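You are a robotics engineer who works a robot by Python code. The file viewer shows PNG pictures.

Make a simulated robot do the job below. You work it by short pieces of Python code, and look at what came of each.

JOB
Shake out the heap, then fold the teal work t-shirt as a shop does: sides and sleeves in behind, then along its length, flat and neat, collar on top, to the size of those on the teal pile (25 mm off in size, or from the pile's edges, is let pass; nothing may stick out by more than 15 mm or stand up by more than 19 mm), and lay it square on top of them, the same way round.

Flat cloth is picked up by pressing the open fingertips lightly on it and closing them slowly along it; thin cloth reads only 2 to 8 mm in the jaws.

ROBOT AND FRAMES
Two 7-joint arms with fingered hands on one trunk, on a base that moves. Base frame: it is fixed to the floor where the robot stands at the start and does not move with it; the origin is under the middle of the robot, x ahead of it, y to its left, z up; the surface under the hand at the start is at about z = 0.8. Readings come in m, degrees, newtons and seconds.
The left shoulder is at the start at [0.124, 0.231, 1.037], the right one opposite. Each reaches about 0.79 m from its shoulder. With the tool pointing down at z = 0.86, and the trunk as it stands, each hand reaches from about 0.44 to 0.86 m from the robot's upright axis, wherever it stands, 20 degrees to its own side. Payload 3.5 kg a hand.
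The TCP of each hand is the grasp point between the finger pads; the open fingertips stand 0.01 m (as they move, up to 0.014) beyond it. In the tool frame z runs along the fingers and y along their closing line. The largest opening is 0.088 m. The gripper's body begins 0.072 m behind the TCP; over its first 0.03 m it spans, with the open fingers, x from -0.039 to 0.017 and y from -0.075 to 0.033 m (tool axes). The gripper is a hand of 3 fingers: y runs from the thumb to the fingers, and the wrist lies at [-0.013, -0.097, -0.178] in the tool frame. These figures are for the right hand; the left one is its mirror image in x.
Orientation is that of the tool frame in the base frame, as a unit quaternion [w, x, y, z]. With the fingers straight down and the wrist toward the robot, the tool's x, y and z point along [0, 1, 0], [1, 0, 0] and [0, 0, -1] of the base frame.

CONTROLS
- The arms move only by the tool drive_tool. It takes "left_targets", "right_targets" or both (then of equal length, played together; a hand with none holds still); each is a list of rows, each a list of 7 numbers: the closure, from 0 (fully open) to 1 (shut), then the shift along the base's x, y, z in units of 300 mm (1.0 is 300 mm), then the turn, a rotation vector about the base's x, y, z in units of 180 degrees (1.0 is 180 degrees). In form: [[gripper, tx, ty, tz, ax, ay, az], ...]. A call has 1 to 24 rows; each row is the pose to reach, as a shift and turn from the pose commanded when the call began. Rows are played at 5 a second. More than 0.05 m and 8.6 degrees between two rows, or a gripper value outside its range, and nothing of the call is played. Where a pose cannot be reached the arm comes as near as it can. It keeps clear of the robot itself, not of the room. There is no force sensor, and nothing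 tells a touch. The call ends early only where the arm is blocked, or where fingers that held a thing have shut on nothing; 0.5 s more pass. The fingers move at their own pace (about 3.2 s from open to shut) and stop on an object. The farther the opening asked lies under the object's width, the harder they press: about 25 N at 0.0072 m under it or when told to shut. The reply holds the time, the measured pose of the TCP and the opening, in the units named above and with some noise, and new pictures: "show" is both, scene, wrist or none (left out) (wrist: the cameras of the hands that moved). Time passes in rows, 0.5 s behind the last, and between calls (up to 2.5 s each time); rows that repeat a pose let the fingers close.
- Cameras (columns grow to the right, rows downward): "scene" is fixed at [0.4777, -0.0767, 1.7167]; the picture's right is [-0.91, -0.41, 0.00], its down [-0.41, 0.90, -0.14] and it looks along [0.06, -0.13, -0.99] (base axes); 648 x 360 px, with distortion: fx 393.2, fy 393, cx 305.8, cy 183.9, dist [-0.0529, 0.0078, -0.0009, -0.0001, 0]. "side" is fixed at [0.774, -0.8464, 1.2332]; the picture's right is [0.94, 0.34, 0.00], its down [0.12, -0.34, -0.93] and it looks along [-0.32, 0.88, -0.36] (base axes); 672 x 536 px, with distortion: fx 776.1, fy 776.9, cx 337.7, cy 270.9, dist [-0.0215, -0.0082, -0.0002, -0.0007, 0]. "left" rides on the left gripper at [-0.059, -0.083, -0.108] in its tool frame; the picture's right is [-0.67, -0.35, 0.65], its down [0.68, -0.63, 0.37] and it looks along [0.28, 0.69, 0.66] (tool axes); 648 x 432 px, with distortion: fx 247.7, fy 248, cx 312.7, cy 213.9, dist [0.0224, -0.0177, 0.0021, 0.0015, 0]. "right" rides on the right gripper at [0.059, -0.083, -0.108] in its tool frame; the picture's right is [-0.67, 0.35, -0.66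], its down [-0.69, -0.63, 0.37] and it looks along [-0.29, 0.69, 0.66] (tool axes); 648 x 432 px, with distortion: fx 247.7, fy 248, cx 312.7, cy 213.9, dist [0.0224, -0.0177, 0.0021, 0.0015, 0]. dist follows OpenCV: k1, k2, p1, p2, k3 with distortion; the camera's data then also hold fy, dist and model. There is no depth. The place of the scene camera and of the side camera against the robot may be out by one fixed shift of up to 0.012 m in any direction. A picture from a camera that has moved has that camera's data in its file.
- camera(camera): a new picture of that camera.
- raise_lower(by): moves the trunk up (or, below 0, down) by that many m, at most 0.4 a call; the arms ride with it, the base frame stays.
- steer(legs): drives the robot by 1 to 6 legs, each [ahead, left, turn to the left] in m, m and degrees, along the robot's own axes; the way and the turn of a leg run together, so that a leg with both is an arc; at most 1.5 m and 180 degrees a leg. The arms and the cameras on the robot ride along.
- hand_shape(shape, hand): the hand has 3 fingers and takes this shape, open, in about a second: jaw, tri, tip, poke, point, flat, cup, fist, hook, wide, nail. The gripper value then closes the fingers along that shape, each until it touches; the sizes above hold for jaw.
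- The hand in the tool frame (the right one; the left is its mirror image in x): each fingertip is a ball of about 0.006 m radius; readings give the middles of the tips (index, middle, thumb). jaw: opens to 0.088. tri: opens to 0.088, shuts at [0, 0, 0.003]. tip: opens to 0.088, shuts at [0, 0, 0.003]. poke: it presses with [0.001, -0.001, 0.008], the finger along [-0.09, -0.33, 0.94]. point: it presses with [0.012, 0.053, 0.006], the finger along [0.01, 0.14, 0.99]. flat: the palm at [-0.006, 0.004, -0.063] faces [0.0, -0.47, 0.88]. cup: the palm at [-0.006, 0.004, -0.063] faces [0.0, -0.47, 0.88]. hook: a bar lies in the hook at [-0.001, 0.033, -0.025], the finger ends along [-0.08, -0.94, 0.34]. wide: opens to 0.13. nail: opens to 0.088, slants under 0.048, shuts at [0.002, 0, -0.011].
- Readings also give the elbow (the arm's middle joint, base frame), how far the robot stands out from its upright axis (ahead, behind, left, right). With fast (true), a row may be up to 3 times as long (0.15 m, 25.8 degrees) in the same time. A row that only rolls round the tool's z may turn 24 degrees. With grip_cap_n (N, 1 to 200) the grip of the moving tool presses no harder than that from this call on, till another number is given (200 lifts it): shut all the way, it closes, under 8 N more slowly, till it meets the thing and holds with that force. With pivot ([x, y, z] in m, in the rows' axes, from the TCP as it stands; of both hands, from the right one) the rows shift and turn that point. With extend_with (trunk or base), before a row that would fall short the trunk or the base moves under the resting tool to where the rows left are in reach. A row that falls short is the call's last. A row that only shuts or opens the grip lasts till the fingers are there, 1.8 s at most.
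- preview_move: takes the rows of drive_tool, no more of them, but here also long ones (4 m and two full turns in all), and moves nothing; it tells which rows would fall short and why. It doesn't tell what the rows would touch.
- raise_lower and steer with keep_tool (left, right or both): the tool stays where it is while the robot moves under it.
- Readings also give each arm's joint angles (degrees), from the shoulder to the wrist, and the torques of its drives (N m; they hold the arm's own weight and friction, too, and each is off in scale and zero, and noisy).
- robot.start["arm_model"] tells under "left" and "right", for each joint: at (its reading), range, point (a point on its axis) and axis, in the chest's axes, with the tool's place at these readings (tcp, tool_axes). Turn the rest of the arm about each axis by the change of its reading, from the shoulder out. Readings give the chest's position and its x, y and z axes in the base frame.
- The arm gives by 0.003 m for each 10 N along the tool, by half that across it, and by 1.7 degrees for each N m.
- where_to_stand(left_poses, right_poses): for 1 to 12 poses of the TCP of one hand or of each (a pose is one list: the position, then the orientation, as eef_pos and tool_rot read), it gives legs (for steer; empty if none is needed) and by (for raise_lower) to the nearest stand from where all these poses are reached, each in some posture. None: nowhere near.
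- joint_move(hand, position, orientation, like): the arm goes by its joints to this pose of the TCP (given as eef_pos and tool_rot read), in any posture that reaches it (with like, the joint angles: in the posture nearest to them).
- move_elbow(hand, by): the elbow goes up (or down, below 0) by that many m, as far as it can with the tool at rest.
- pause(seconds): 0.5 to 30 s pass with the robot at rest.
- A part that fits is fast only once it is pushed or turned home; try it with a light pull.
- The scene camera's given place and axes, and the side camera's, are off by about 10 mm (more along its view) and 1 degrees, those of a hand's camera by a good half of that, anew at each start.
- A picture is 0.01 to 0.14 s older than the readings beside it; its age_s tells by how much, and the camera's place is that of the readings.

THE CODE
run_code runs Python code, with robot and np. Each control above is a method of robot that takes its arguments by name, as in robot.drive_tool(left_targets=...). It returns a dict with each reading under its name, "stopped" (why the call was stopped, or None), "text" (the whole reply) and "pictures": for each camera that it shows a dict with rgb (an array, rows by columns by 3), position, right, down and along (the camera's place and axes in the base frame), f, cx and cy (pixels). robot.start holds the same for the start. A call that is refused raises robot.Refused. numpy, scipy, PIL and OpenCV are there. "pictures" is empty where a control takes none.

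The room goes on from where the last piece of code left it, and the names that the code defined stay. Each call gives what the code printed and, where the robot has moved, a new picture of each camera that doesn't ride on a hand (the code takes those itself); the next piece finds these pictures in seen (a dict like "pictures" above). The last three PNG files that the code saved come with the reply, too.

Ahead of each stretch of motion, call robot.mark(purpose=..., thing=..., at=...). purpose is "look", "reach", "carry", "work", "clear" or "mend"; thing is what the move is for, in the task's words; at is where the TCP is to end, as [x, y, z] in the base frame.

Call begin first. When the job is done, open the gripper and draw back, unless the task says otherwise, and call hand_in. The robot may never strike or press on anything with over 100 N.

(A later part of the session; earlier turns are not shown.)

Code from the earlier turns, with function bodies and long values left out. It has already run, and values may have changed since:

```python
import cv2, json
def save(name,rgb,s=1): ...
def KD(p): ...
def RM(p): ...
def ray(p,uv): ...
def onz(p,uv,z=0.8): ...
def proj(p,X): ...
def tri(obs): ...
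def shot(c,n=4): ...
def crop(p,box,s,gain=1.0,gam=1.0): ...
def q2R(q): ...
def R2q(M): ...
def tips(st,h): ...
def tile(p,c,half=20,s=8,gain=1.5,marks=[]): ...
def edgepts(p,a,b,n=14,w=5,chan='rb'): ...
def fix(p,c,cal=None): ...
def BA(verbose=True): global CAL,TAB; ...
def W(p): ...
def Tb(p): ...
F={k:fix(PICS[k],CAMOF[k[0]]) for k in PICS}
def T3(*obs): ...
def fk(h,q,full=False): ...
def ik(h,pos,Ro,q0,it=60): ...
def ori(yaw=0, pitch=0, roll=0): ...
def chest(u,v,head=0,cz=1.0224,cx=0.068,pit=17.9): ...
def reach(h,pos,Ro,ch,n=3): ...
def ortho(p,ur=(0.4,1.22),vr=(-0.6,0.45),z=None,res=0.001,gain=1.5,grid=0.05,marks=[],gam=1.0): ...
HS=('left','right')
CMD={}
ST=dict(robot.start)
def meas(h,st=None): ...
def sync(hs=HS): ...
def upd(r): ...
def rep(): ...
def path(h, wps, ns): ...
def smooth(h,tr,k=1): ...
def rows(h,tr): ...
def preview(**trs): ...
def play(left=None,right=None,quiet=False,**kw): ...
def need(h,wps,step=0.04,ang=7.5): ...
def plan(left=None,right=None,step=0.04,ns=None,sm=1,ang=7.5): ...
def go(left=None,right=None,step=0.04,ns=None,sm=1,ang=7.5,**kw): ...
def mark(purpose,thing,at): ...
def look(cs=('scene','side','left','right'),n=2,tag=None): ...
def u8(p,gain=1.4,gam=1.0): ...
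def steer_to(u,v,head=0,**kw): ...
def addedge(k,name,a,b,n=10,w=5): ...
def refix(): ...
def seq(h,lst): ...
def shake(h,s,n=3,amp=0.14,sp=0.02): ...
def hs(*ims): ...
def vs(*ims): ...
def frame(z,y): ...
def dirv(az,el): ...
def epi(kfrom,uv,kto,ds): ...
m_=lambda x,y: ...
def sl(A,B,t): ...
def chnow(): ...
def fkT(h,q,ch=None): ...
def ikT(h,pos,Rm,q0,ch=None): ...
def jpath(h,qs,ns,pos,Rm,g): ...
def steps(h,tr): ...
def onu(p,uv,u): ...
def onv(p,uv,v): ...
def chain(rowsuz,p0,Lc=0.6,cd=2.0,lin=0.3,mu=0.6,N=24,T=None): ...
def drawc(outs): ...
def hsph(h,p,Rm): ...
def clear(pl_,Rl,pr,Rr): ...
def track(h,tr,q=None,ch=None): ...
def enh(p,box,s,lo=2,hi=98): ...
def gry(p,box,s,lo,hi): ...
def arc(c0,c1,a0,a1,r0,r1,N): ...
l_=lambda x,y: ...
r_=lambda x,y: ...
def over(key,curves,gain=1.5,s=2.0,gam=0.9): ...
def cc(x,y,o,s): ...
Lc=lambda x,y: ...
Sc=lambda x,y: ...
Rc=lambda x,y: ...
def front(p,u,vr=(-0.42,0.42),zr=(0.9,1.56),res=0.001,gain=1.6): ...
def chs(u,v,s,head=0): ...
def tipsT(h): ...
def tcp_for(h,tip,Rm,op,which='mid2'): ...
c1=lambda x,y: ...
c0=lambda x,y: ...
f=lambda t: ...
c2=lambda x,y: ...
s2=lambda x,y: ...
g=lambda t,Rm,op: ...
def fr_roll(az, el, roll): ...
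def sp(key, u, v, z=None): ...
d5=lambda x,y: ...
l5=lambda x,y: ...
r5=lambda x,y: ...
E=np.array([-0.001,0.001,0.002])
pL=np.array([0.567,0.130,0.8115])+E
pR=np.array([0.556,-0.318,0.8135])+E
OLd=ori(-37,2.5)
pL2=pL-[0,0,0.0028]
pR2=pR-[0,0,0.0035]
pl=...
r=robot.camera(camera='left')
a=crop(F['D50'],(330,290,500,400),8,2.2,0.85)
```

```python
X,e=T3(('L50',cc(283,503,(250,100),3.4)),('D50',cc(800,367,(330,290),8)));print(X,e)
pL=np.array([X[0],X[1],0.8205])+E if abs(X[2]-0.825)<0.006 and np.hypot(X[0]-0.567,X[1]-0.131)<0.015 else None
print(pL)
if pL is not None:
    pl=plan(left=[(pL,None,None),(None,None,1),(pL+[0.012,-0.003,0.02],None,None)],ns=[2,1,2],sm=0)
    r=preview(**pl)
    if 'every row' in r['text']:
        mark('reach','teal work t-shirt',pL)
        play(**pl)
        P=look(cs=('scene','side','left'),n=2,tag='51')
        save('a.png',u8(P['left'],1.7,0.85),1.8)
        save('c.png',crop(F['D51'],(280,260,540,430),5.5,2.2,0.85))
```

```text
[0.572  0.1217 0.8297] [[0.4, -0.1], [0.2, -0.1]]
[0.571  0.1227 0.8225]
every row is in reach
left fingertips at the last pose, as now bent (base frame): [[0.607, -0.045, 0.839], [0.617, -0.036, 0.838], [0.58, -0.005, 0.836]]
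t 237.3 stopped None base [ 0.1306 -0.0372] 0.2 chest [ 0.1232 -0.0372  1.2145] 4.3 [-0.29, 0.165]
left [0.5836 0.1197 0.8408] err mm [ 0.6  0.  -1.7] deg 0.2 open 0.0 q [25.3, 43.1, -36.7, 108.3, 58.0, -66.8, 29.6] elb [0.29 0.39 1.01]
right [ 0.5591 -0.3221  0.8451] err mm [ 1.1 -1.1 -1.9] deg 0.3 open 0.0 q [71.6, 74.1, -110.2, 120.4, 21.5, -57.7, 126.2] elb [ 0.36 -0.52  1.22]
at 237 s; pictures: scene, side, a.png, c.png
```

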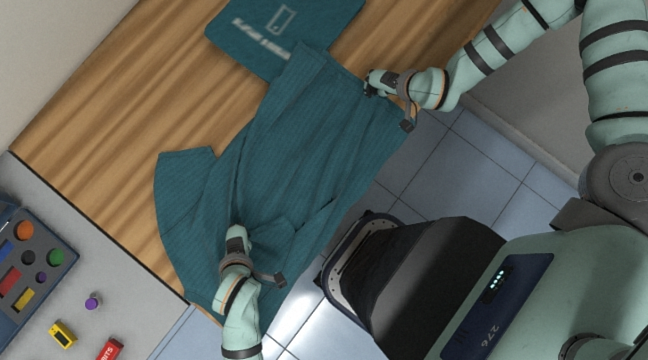

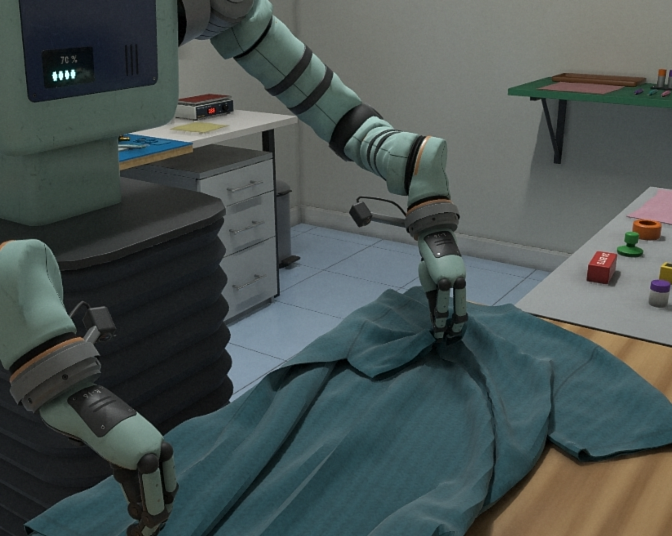

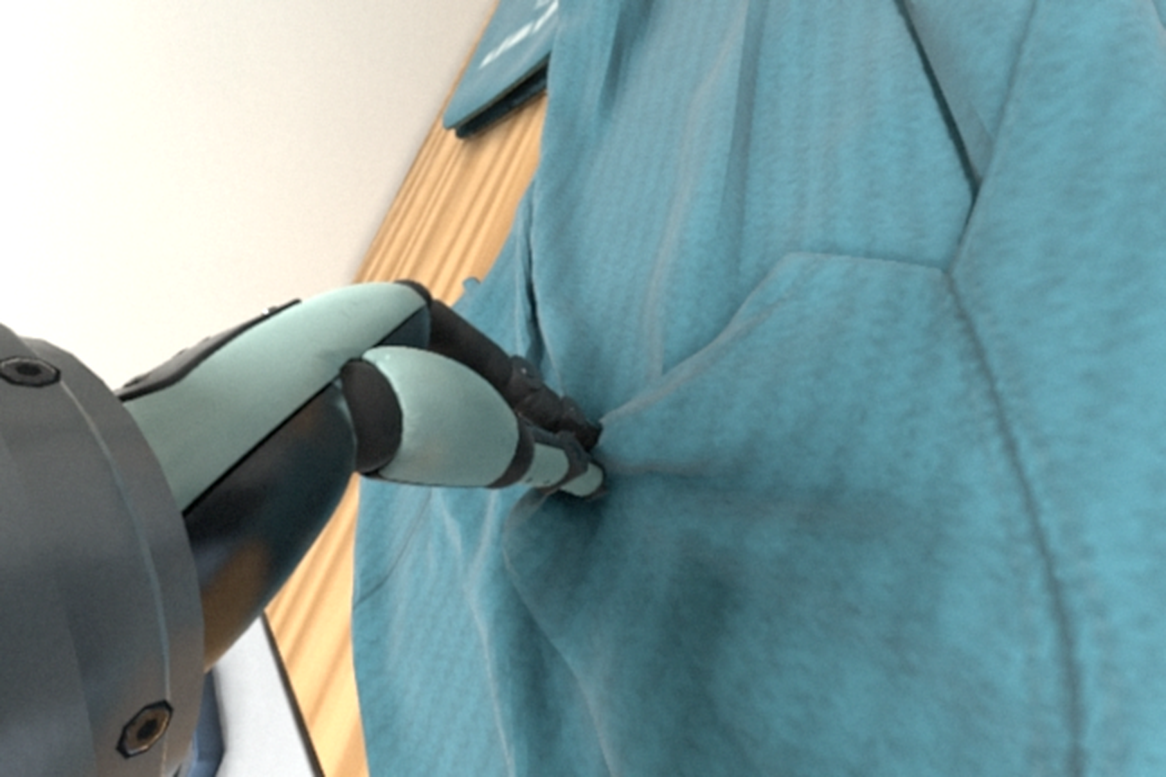

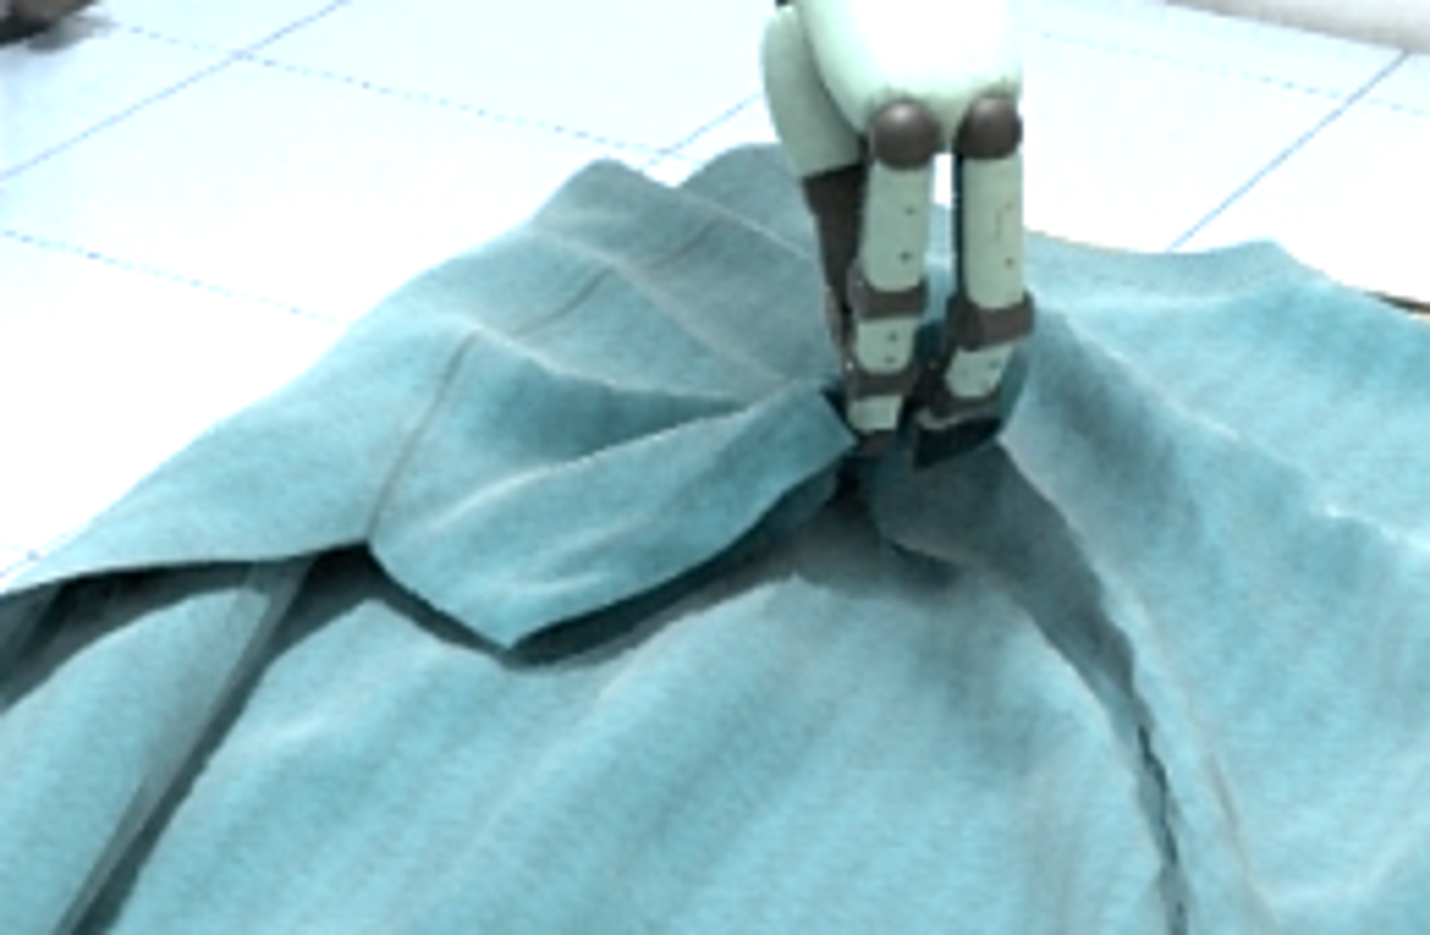

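```python
pl=plan(left=[((0.588,0.117,0.868),None,None),((0.603,0.111,0.858),None,None)],ns=[3,2])
r=preview(**pl)
if 'every row' in r['text']:
    mark('work','teal work t-shirt',(0.603,0.111,0.858))
    play(**pl)
    P=look(cs=('scene','side','left'),n=2,tag='52')
    save('a.png',u8(P['left'],1.7,0.85),1.6)
    save('b.png',ortho(P['scene'],ur=(0.38,0.92),vr=(-0.45,0.36),res=0.0007,gain=1.9))
    save('c.png',crop(F['D52'],(0,250,672,536),2.4,2.4,0.8))
```

```text
every row is in reach
left fingertips at the last pose, as now bent (base frame): [[0.611, -0.044, 0.852], [0.622, -0.032, 0.852], [0.61, -0.032, 0.852]]
t 238.9 stopped None base [ 0.1306 -0.0372] 0.2 chest [ 0.1237 -0.0374  1.2145] 4.3 [-0.29, 0.165]
left [0.6043 0.111  0.8553] err mm [ 1.3  0.  -2.7] deg 0.2 open 0.0 q [29.7, 41.8, -37.0, 105.6, 60.5, -68.8, 30.2] elb [0.31 0.38 1.01]
right [ 0.5594 -0.3222  0.845 ] err mm [ 1.4 -1.2 -2. ] deg 0.3 open 0.0 q [71.6, 74.1, -110.2, 120.5, 21.5, -57.8, 126.2] elb [ 0.36 -0.52  1.22]
at 240 s; pictures: scene, side, a.png, b.png, c.png
```

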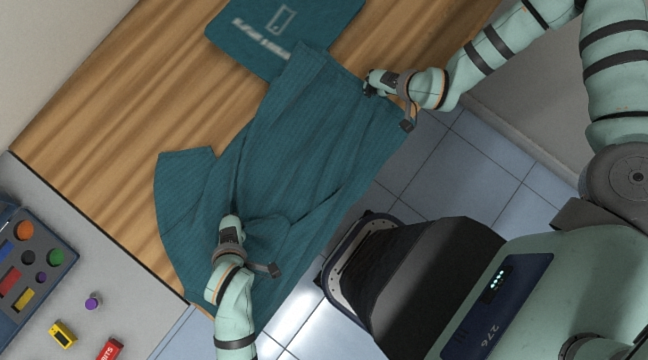

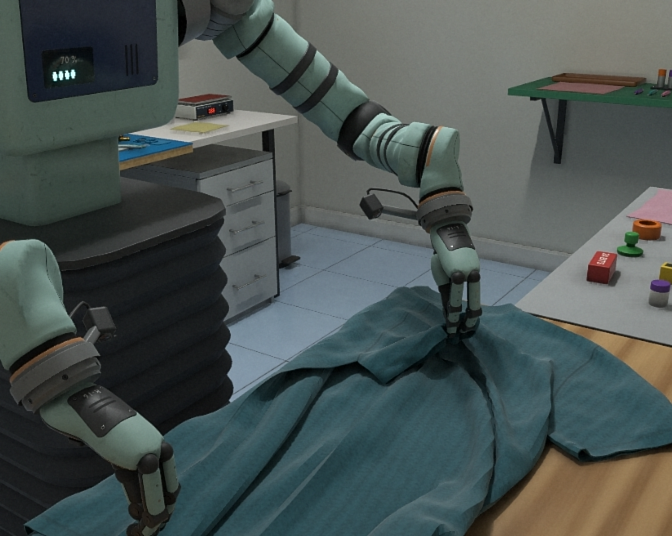

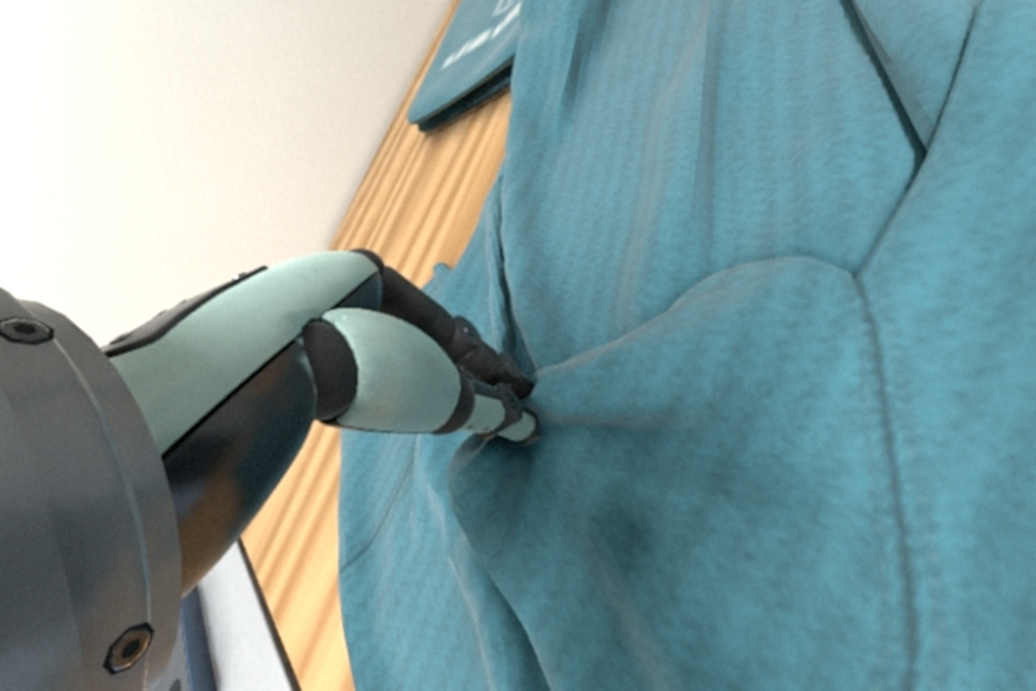

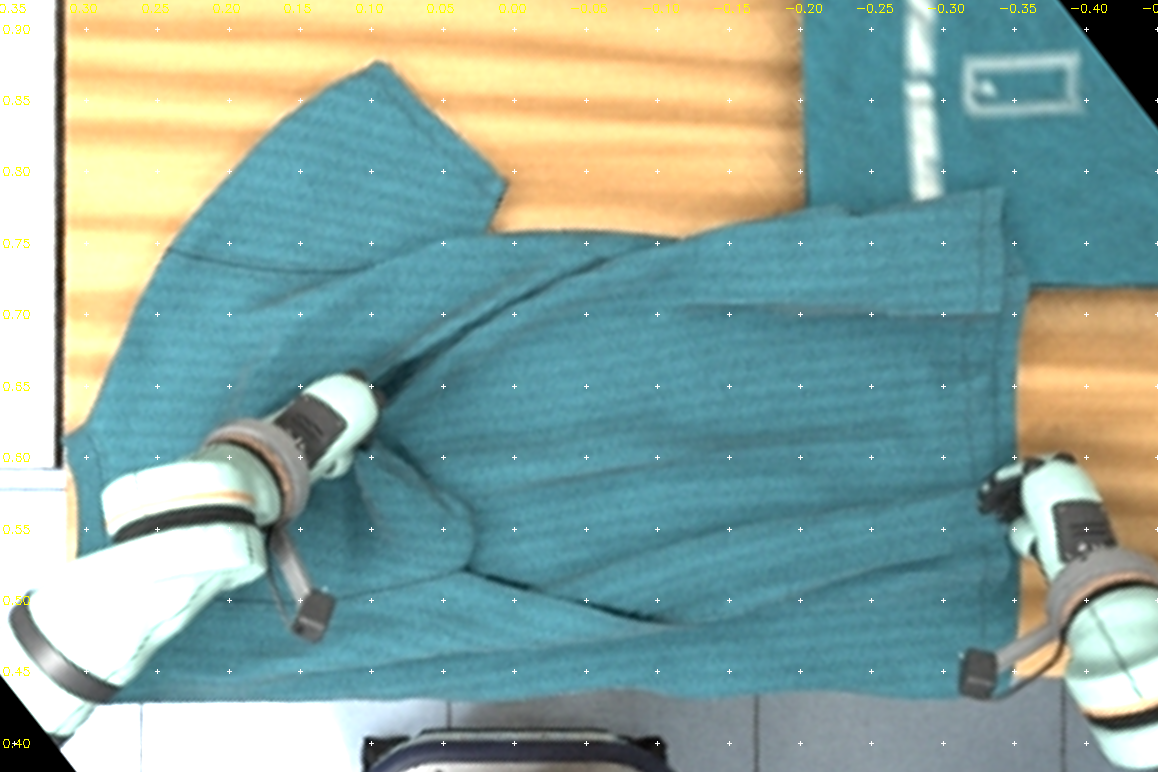

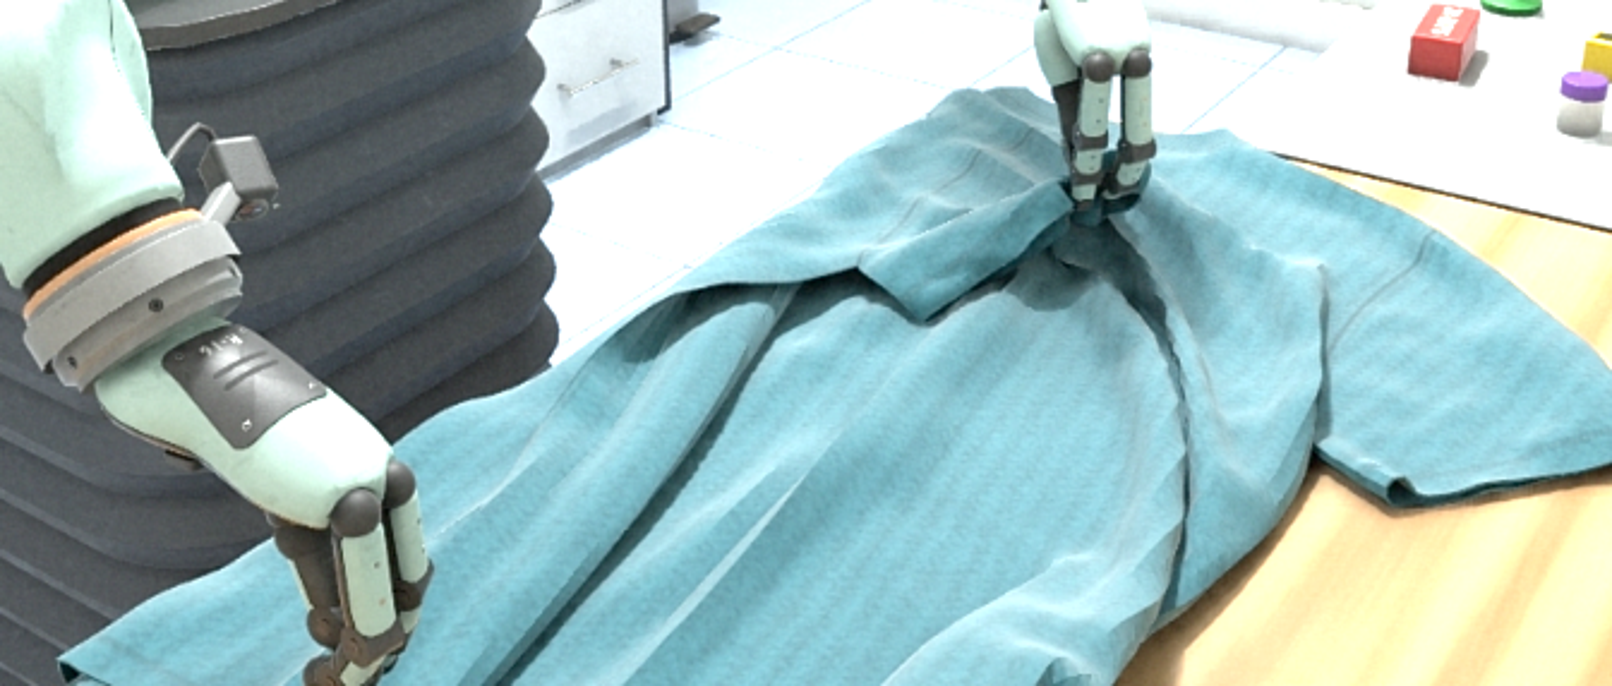

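```python
d=dirv(-37,0)
p1=np.array([0.618,0.108,0.826])
pl=plan(left=[(p1,None,None),(None,None,0.55),(p1+0.03*d-[0,0,0.002],None,None),(p1+0.05*d+[0,0,0.012],None,None),((0.70,0.10,0.885),ori(-25,5),None)],
        right=[((0.565,-0.325,0.86),None,None),(None,None,0.6),((0.59,-0.335,0.875),None,None),((0.61,-0.34,0.885),None,None),((0.66,-0.345,0.90),ori(10,10),None)],ns=[3,1,3,2,3],sm=0)
r=preview(**pl)
if 'every row' in r['text']:
    mark('work','teal work t-shirt',p1)
    play(**pl)
    P=look(n=2,tag='53')
    save('a.png',hs(u8(P['left'],1.6,0.85),u8(P['right'],1.6,0.85)),1.3)
    save('b.png',ortho(P['scene'],ur=(0.38,0.92),vr=(-0.45,0.36),res=0.0007,gain=1.9))
    save('c.png',crop(F['D53'],(0,250,672,536),2.4,2.4,0.8))
```

```text
every row is in reach
left fingertips at the last pose, as now bent (base frame): [[0.705, -0.078, 0.879], [0.712, -0.064, 0.879], [0.701, -0.067, 0.879]]
right fingertips at the last pose, as now bent (base frame): [[0.563, -0.484, 0.897], [0.557, -0.503, 0.899], [0.565, -0.493, 0.898]]
t 246.1 stopped None base [ 0.1306 -0.0372] 0.1 chest [ 0.1242 -0.0375  1.2137] 4.4 [-0.29, 0.165]
left [0.7008 0.1002 0.883 ] err mm [ 0.8  0.2 -2. ] deg 0.4 open 0.0385 q [41.4, 33.3, -35.0, 88.6, 55.9, -69.9, 36.7] elb [0.37 0.33 1.02]
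right [ 0.6617 -0.3459  0.8982] err mm [ 1.7 -0.9 -1.8] deg 0.4 open 0.0354 q [81.5, 74.8, -110.6, 104.1, 21.9, -30.2, 105.2] elb [ 0.37 -0.51  1.25]
at 246 s; pictures: scene, side, a.png, b.png, c.png
```

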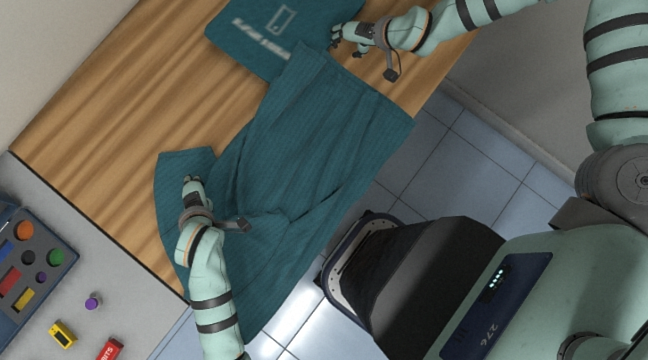

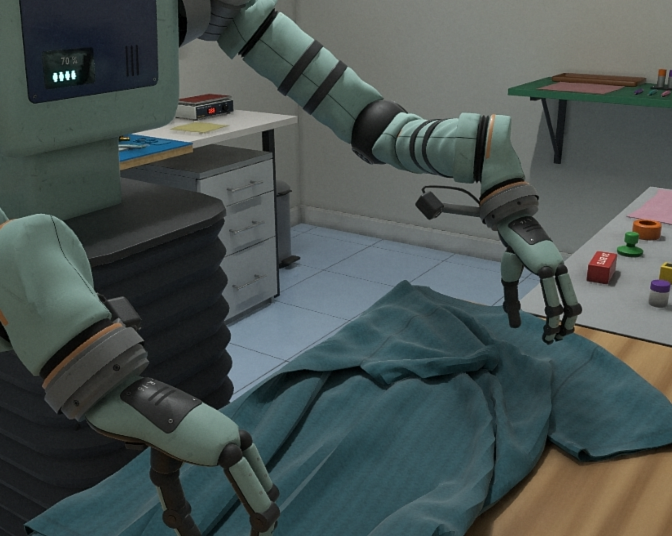

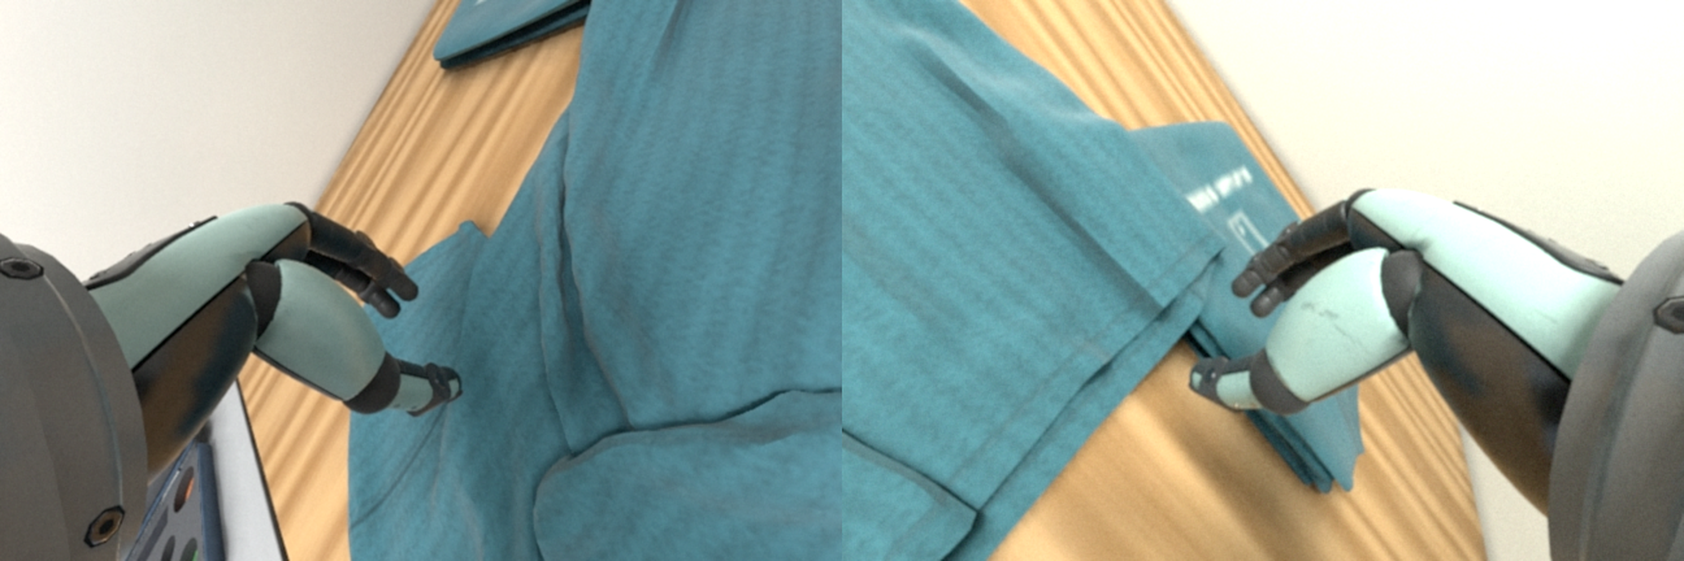

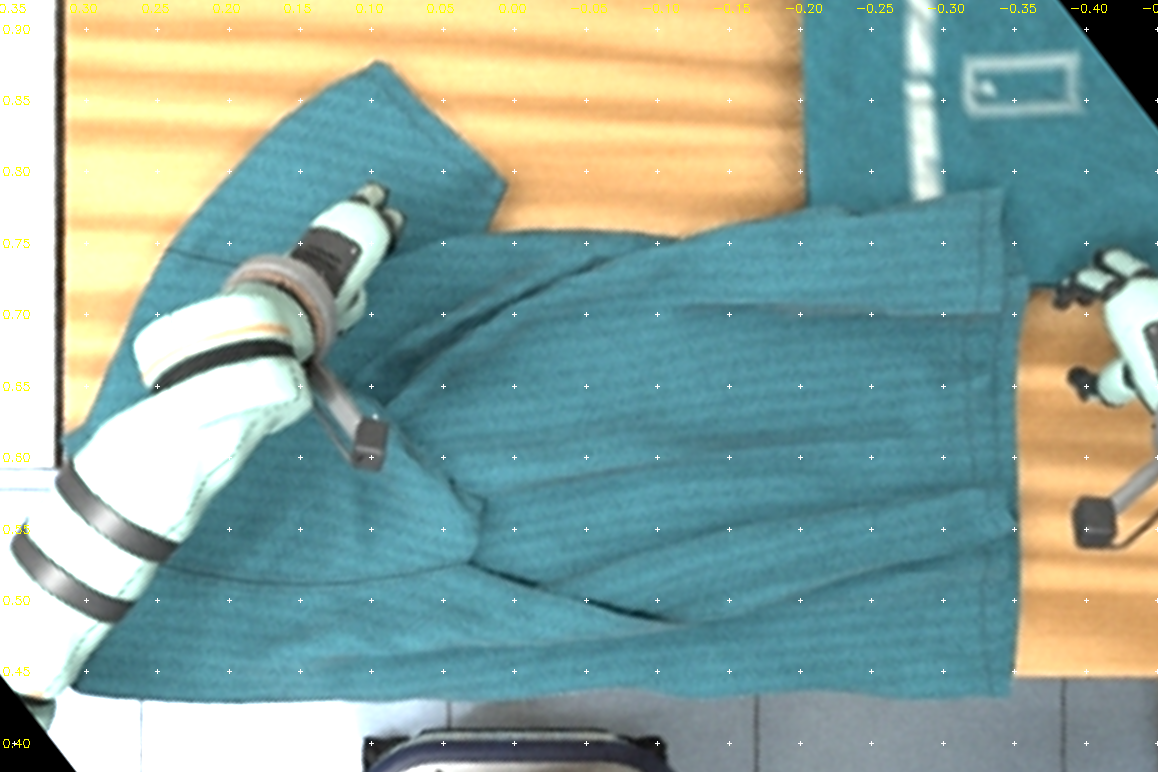

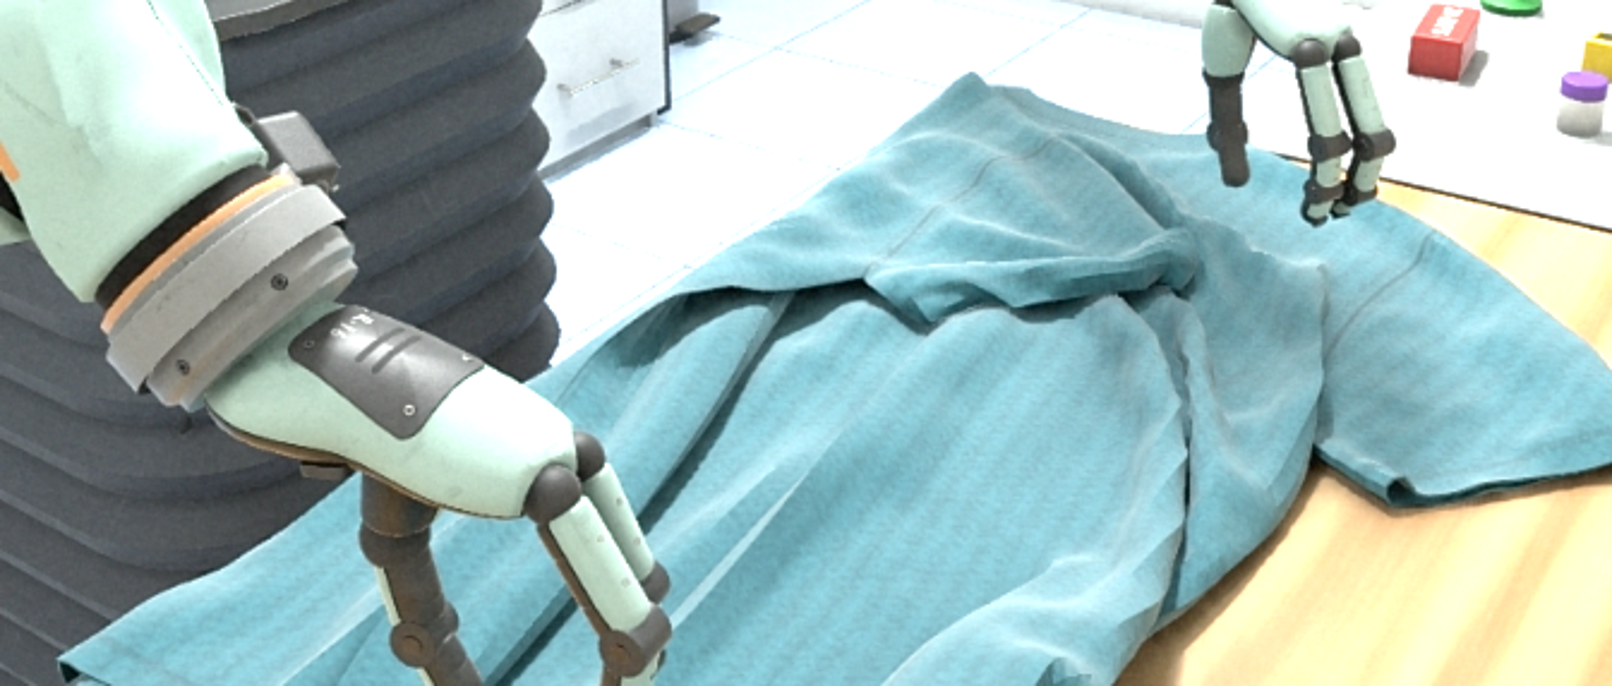

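```python
mark('reach','teal work t-shirt',(0.74,0.20,0.81))
r=robot.raise_lower(by=-0.175,keep_tool='both');upd(r);sync();rep()
P=look(n=3,tag='54')
save('a.png',hs(u8(P['left'],1.6,0.85),u8(P['right'],1.6,0.85)),1.3)
save('b.png',ortho(P['scene'],ur=(0.38,0.92),vr=(-0.45,0.36),res=0.0007,gain=1.9))
save('c.png',crop(F['D54'],(250,250,672,536),3.6,2.2,0.85))
```

```text
t 249.4 stopped None base [ 0.1306 -0.0372] 0.1 chest [ 0.1921 -0.0372  1.0276] 17.5 [-0.115, 0.34]
left [0.7007 0.0997 0.8842] err mm [0. 0. 0.] deg 0.0 open 0.0385 q [64.4, 48.5, -24.0, 116.2, 85.2, -106.8, 66.1] elb [0.47 0.37 0.91]
right [ 0.6617 -0.3466  0.8992] err mm [0. 0. 0.] deg 0.0 open 0.0354 q [132.2, 105.7, -119.5, 128.7, 73.0, -46.3, 68.0] elb [ 0.31 -0.55  1.13]
at 249 s; pictures: scene, side, a.png, b.png, c.png
```

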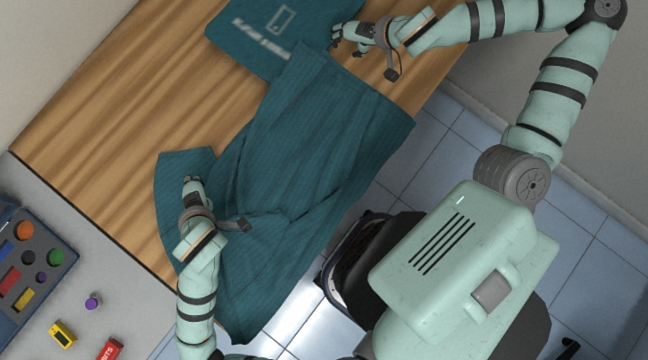

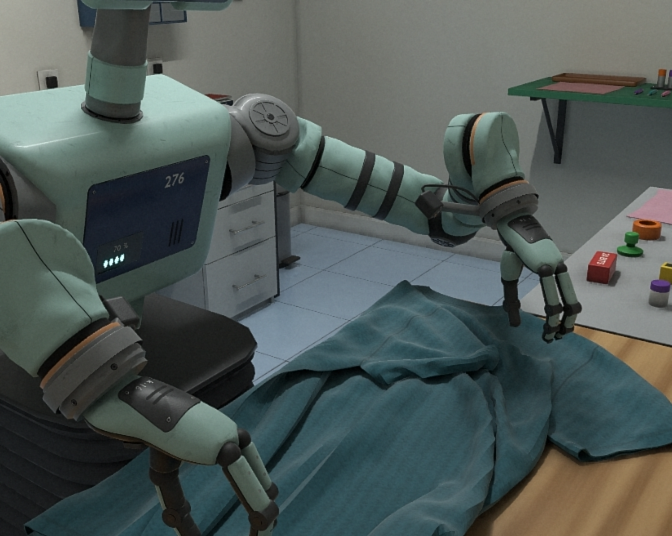

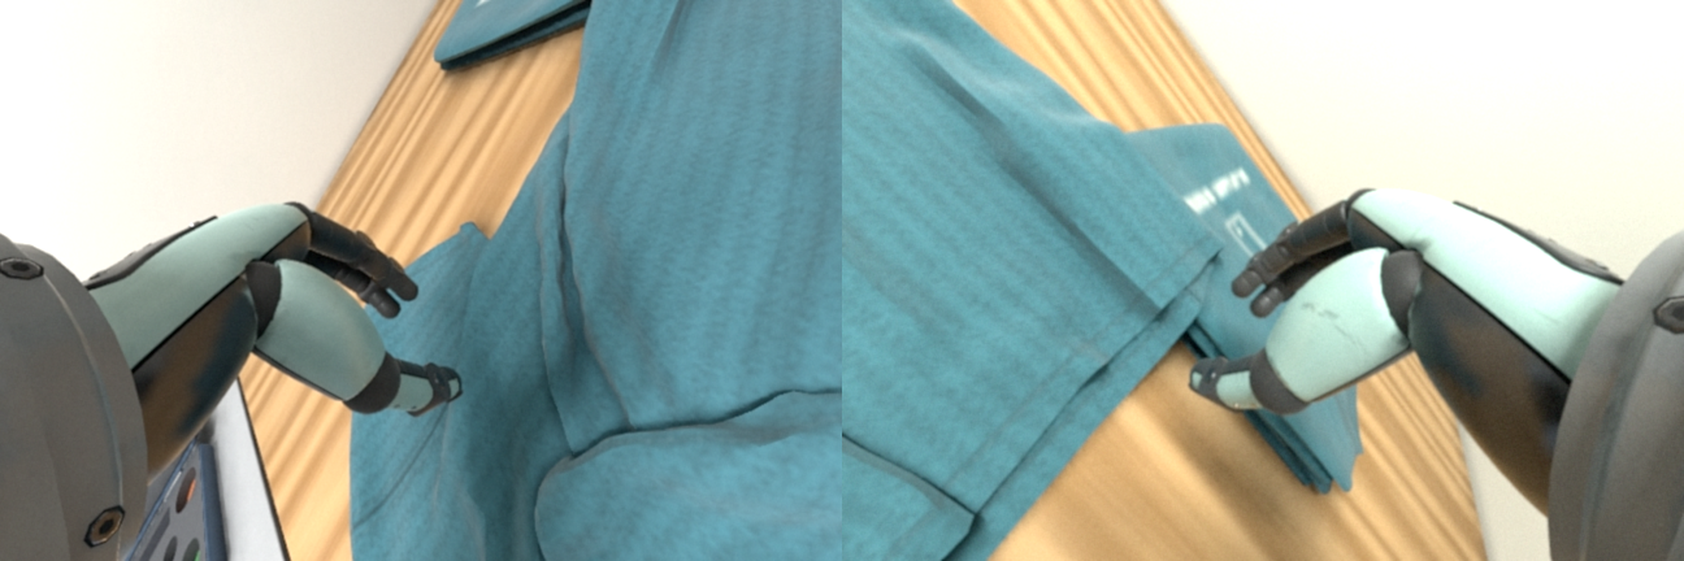

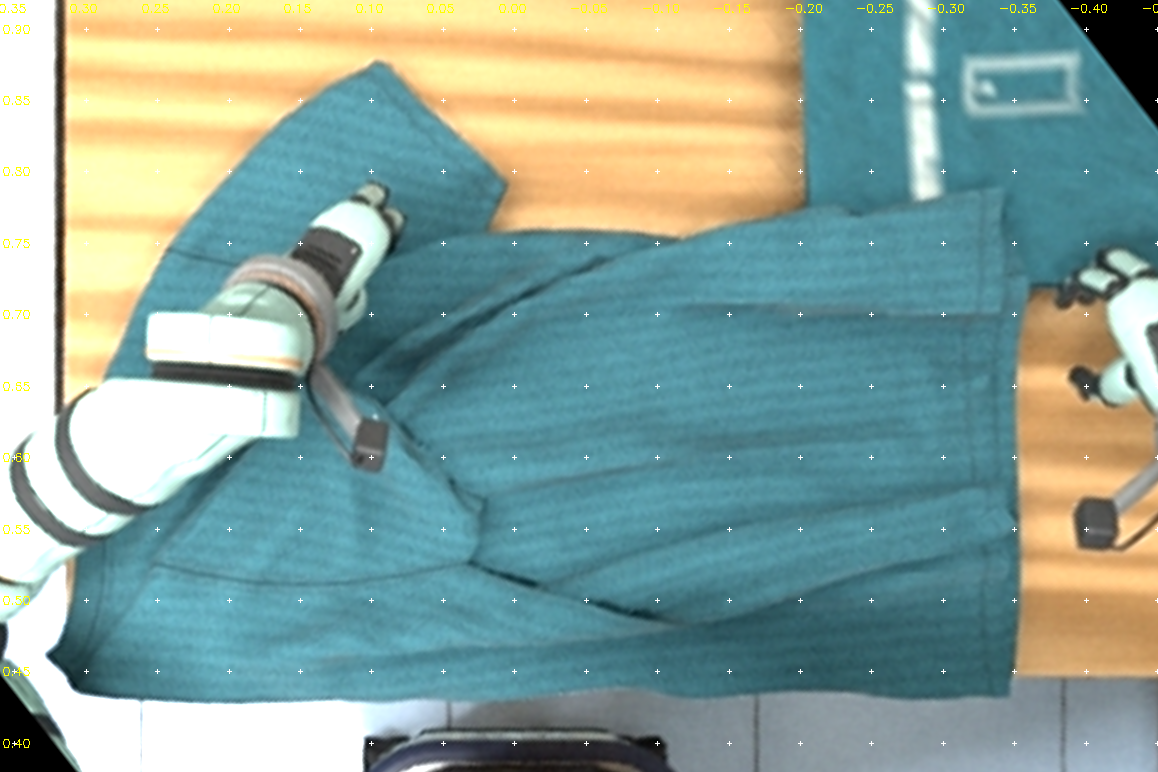

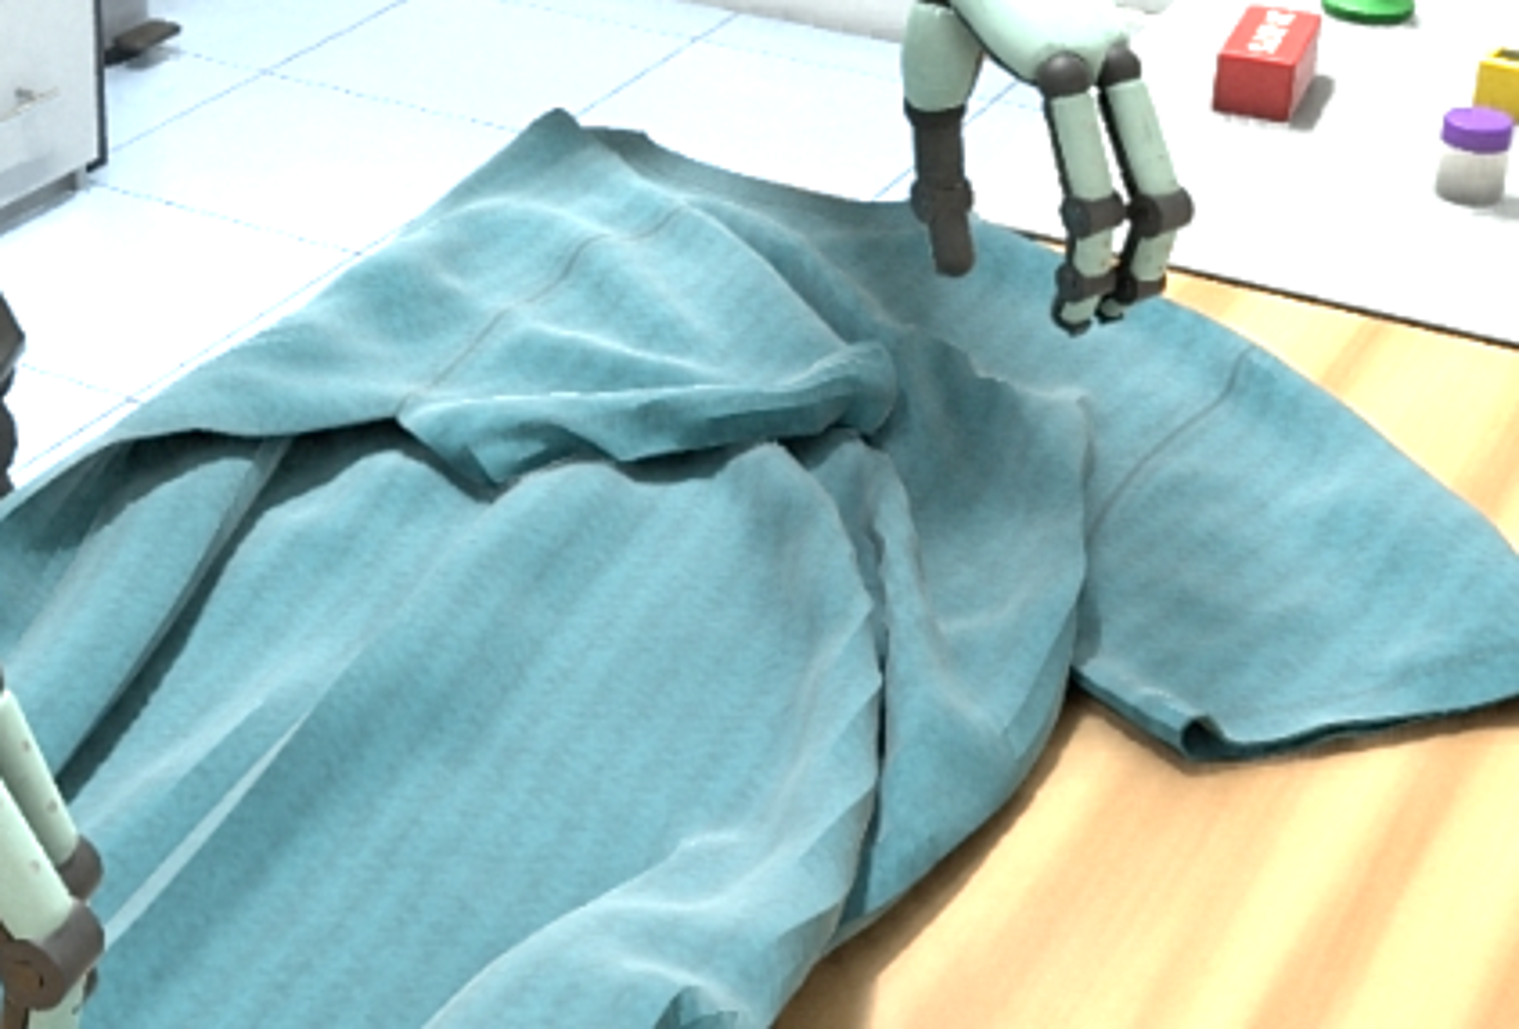

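```python
save('a.png',hs(crop(F['R54'],(220,150,330,270),7,2.0,0.8),crop(F['S54'],(280,20,340,80),14,2.4,0.8)))
qL=ST['left_joint angles'];qR=ST['right_joint angles']
for nm,h,p,O in (('drag','left',(0.715,0.21,0.81),ori(-60,1)),('cuff','left',(0.91,0.10,0.81),ori(-15,0)),('cuff+','left',(0.93,0.10,0.815),ori(-15,5)),('top','left',(0.71,0.10,1.0),ori(-15,20)),('end','left',(0.51,0.11,0.825),ori(-15,35)),('end2','left',(0.51,0.11,0.825),ori(-50,25)),
   ('hem','right',(0.77,-0.315,0.845),ori(0,-15)),('hem+','right',(0.79,-0.32,0.845),ori(0,-15)),('hend','right',(0.61,-0.33,0.82),ori(0,40))):
    q,e,pts=ikT(h,p,O,qL if h=='left' else qR);print(nm,q.round(),round(e,4),pts.round(2)[[3,5]].tolist())
```

```text
drag [ 52.  52. -12.  93. 109. -98.  -0.] 0.0 [[0.27, 0.44, -0.07], [0.47, 0.34, 0.11]]
cuff [ 88.  24. -28.  38.  63. -74.  27.] 0.0004 [[0.36, 0.25, 0.04], [0.61, 0.17, 0.15]]
cuff+ [ 89.  23. -27.  33.  60. -66.  21.] 0.0001 [[0.36, 0.24, 0.05], [0.62, 0.18, 0.15]]
top [  75.   51.  -22.  121.   82. -113.   82.] 0.0004 [[0.31, 0.4, 0.02], [0.33, 0.19, 0.21]]
end [-20. -20. -11. 141.  41. -43. -37.] 0.0863 [[-0.02, 0.13, -0.28], [0.23, 0.19, -0.14]]
end2 [ 12.  50.   0. 141.  87. -63.   8.] 0.04 [[0.12, 0.47, -0.18], [0.28, 0.3, -0.01]]
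hem [ 124.   67. -120.   84.  118.  -56.   53.] 0.0 [[0.24, -0.4, 0.2], [0.5, -0.29, 0.17]]
hem+ [ 122.   64. -119.   77.  122.  -57.   48.] 0.0001 [[0.25, -0.39, 0.19], [0.52, -0.3, 0.18]]
hend [ 112.   91. -144.  141.  -13.  -87.  161.] 0.1288 [[0.17, -0.48, 0.16], [0.29, -0.29, -0.02]]
at 249 s; pictures: a.png
```

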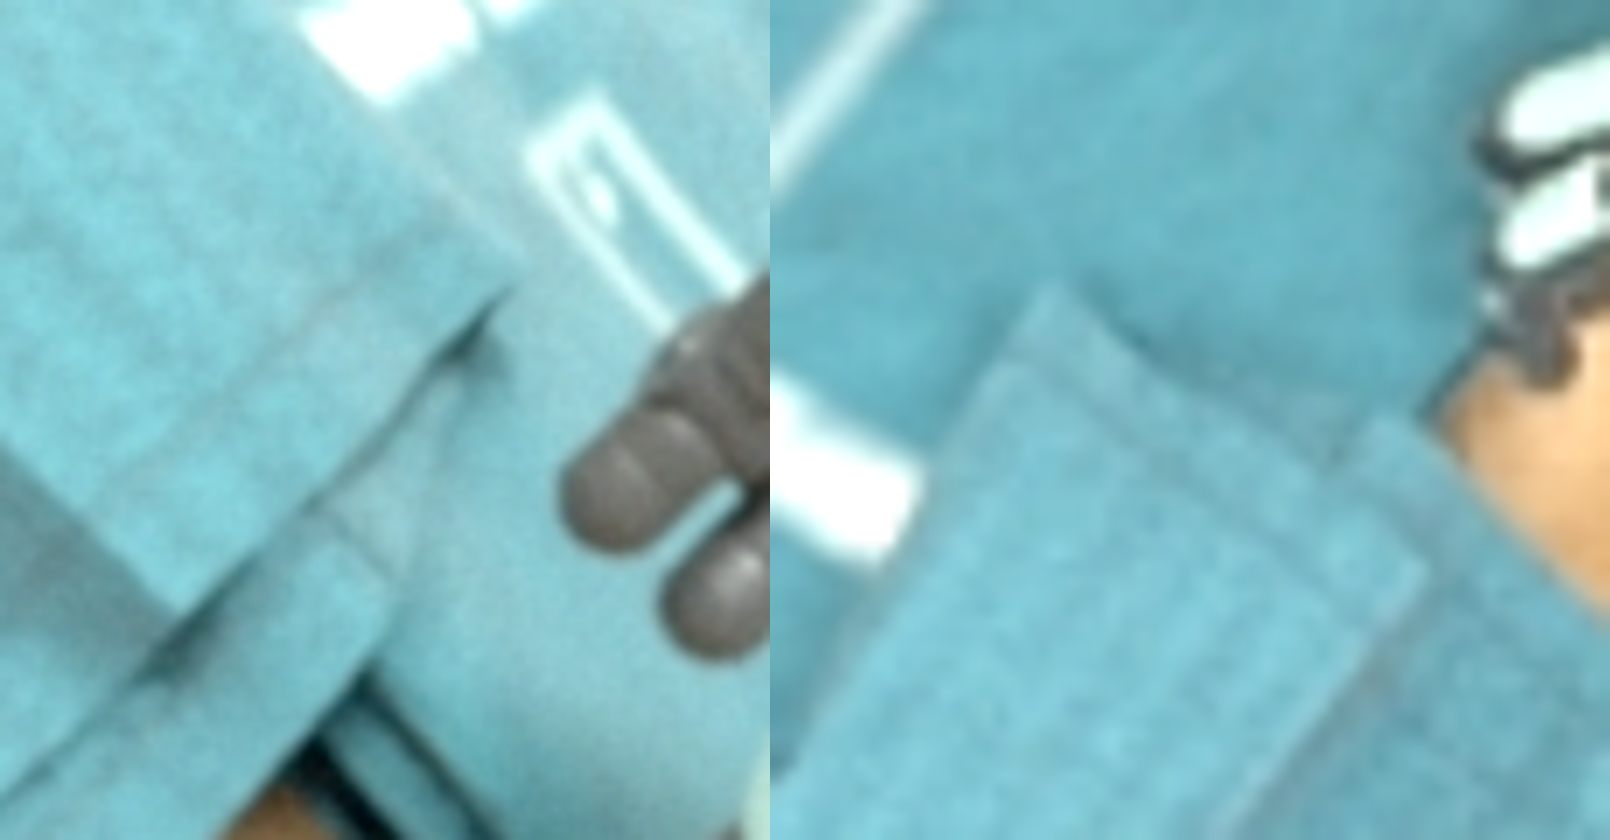

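```python
ORp=ori(75,1);OLg=ori(-65,1)
pl=plan(left=[((0.715,0.15,0.875),sl(CMD['left'][1],OLg,0.6),0.2),((0.728,0.172,0.835),OLg,0.1)],
        right=[((0.57,-0.12,0.92),sl(CMD['right'][1],ORp,0.55),0.25),((0.49,0.12,0.89),ORp,0.1),((0.487,0.175,0.84),ORp,0.1)] [0:1]+[((0.487,0.175,0.86),ORp,0.1)],ns=[7,9])
r=preview(**pl)
for h in HS:
    q,e,j=track(h,pl[h]);print(h,q.round(),e,j,steps(h,pl[h]),ikT(h,pl[h][-1][0],pl[h][-1][1],q)[2].round(2)[[0,3,5]].tolist())
print([round(clear(a[0],a[1],b[0],b[1]),3) for a,b in zip(pl['left'],pl['right'])])
print(ST['how far the robot stands out (ahead, behind, left, right)'] if 'how far the robot stands out (ahead, behind, left, right)' in ST else [k for k in ST if 'left_' not in k and 'right_' not in k])
```

```text
every row is in reach
left fingertips at the last pose, as now bent (base frame): [[0.748, -0.033, 0.831], [0.762, -0.031, 0.831], [0.743, 0.02, 0.83]]
right fingertips at the last pose, as now bent (base frame): [[0.522, 0.078, 0.856], [0.534, 0.07, 0.856], [0.503, 0.033, 0.856]]
left [  60.   47.  -14.   90.  111. -105.    1.] 0.00018585166302159187 6.867762328125117 (np.float64(0.0075798590233628225), np.float64(3.423959274078389)) [[0.04, 0.17, 0.0], [0.3, 0.41, -0.05], [0.49, 0.3, 0.14]]
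right [136.  18. -98. 104.  86. -36.  65.] 5.449551398416566e-05 7.023670857792766 (np.float64(0.03504270996579958), np.float64(5.148273989305739)) [[0.04, -0.17, 0.0], [0.26, -0.14, 0.23], [0.27, 0.11, 0.09]]
[np.float64(0.302), np.float64(0.297), np.float64(0.294), np.float64(0.288), np.float64(0.266), np.float64(0.244), np.float64(0.222), np.float64(0.197), np.float64(0.17), np.float64(0.146), np.float64(0.123), np.float64(0.104), np.float64(0.089), np.float64(0.08), np.float64(0.078), np.float64(0.08)]
['stopped', 'text', 'time', 'trunk travel left (down, up)', 'robot x, y, heading', 'stands out', 'chest position', 'chest axes', 'pictures', 'arm_model', "left joints allow a turn about the tool's z of", "right joints allow a turn about the tool's z of"]
at 249 s; pictures: scene, side
```

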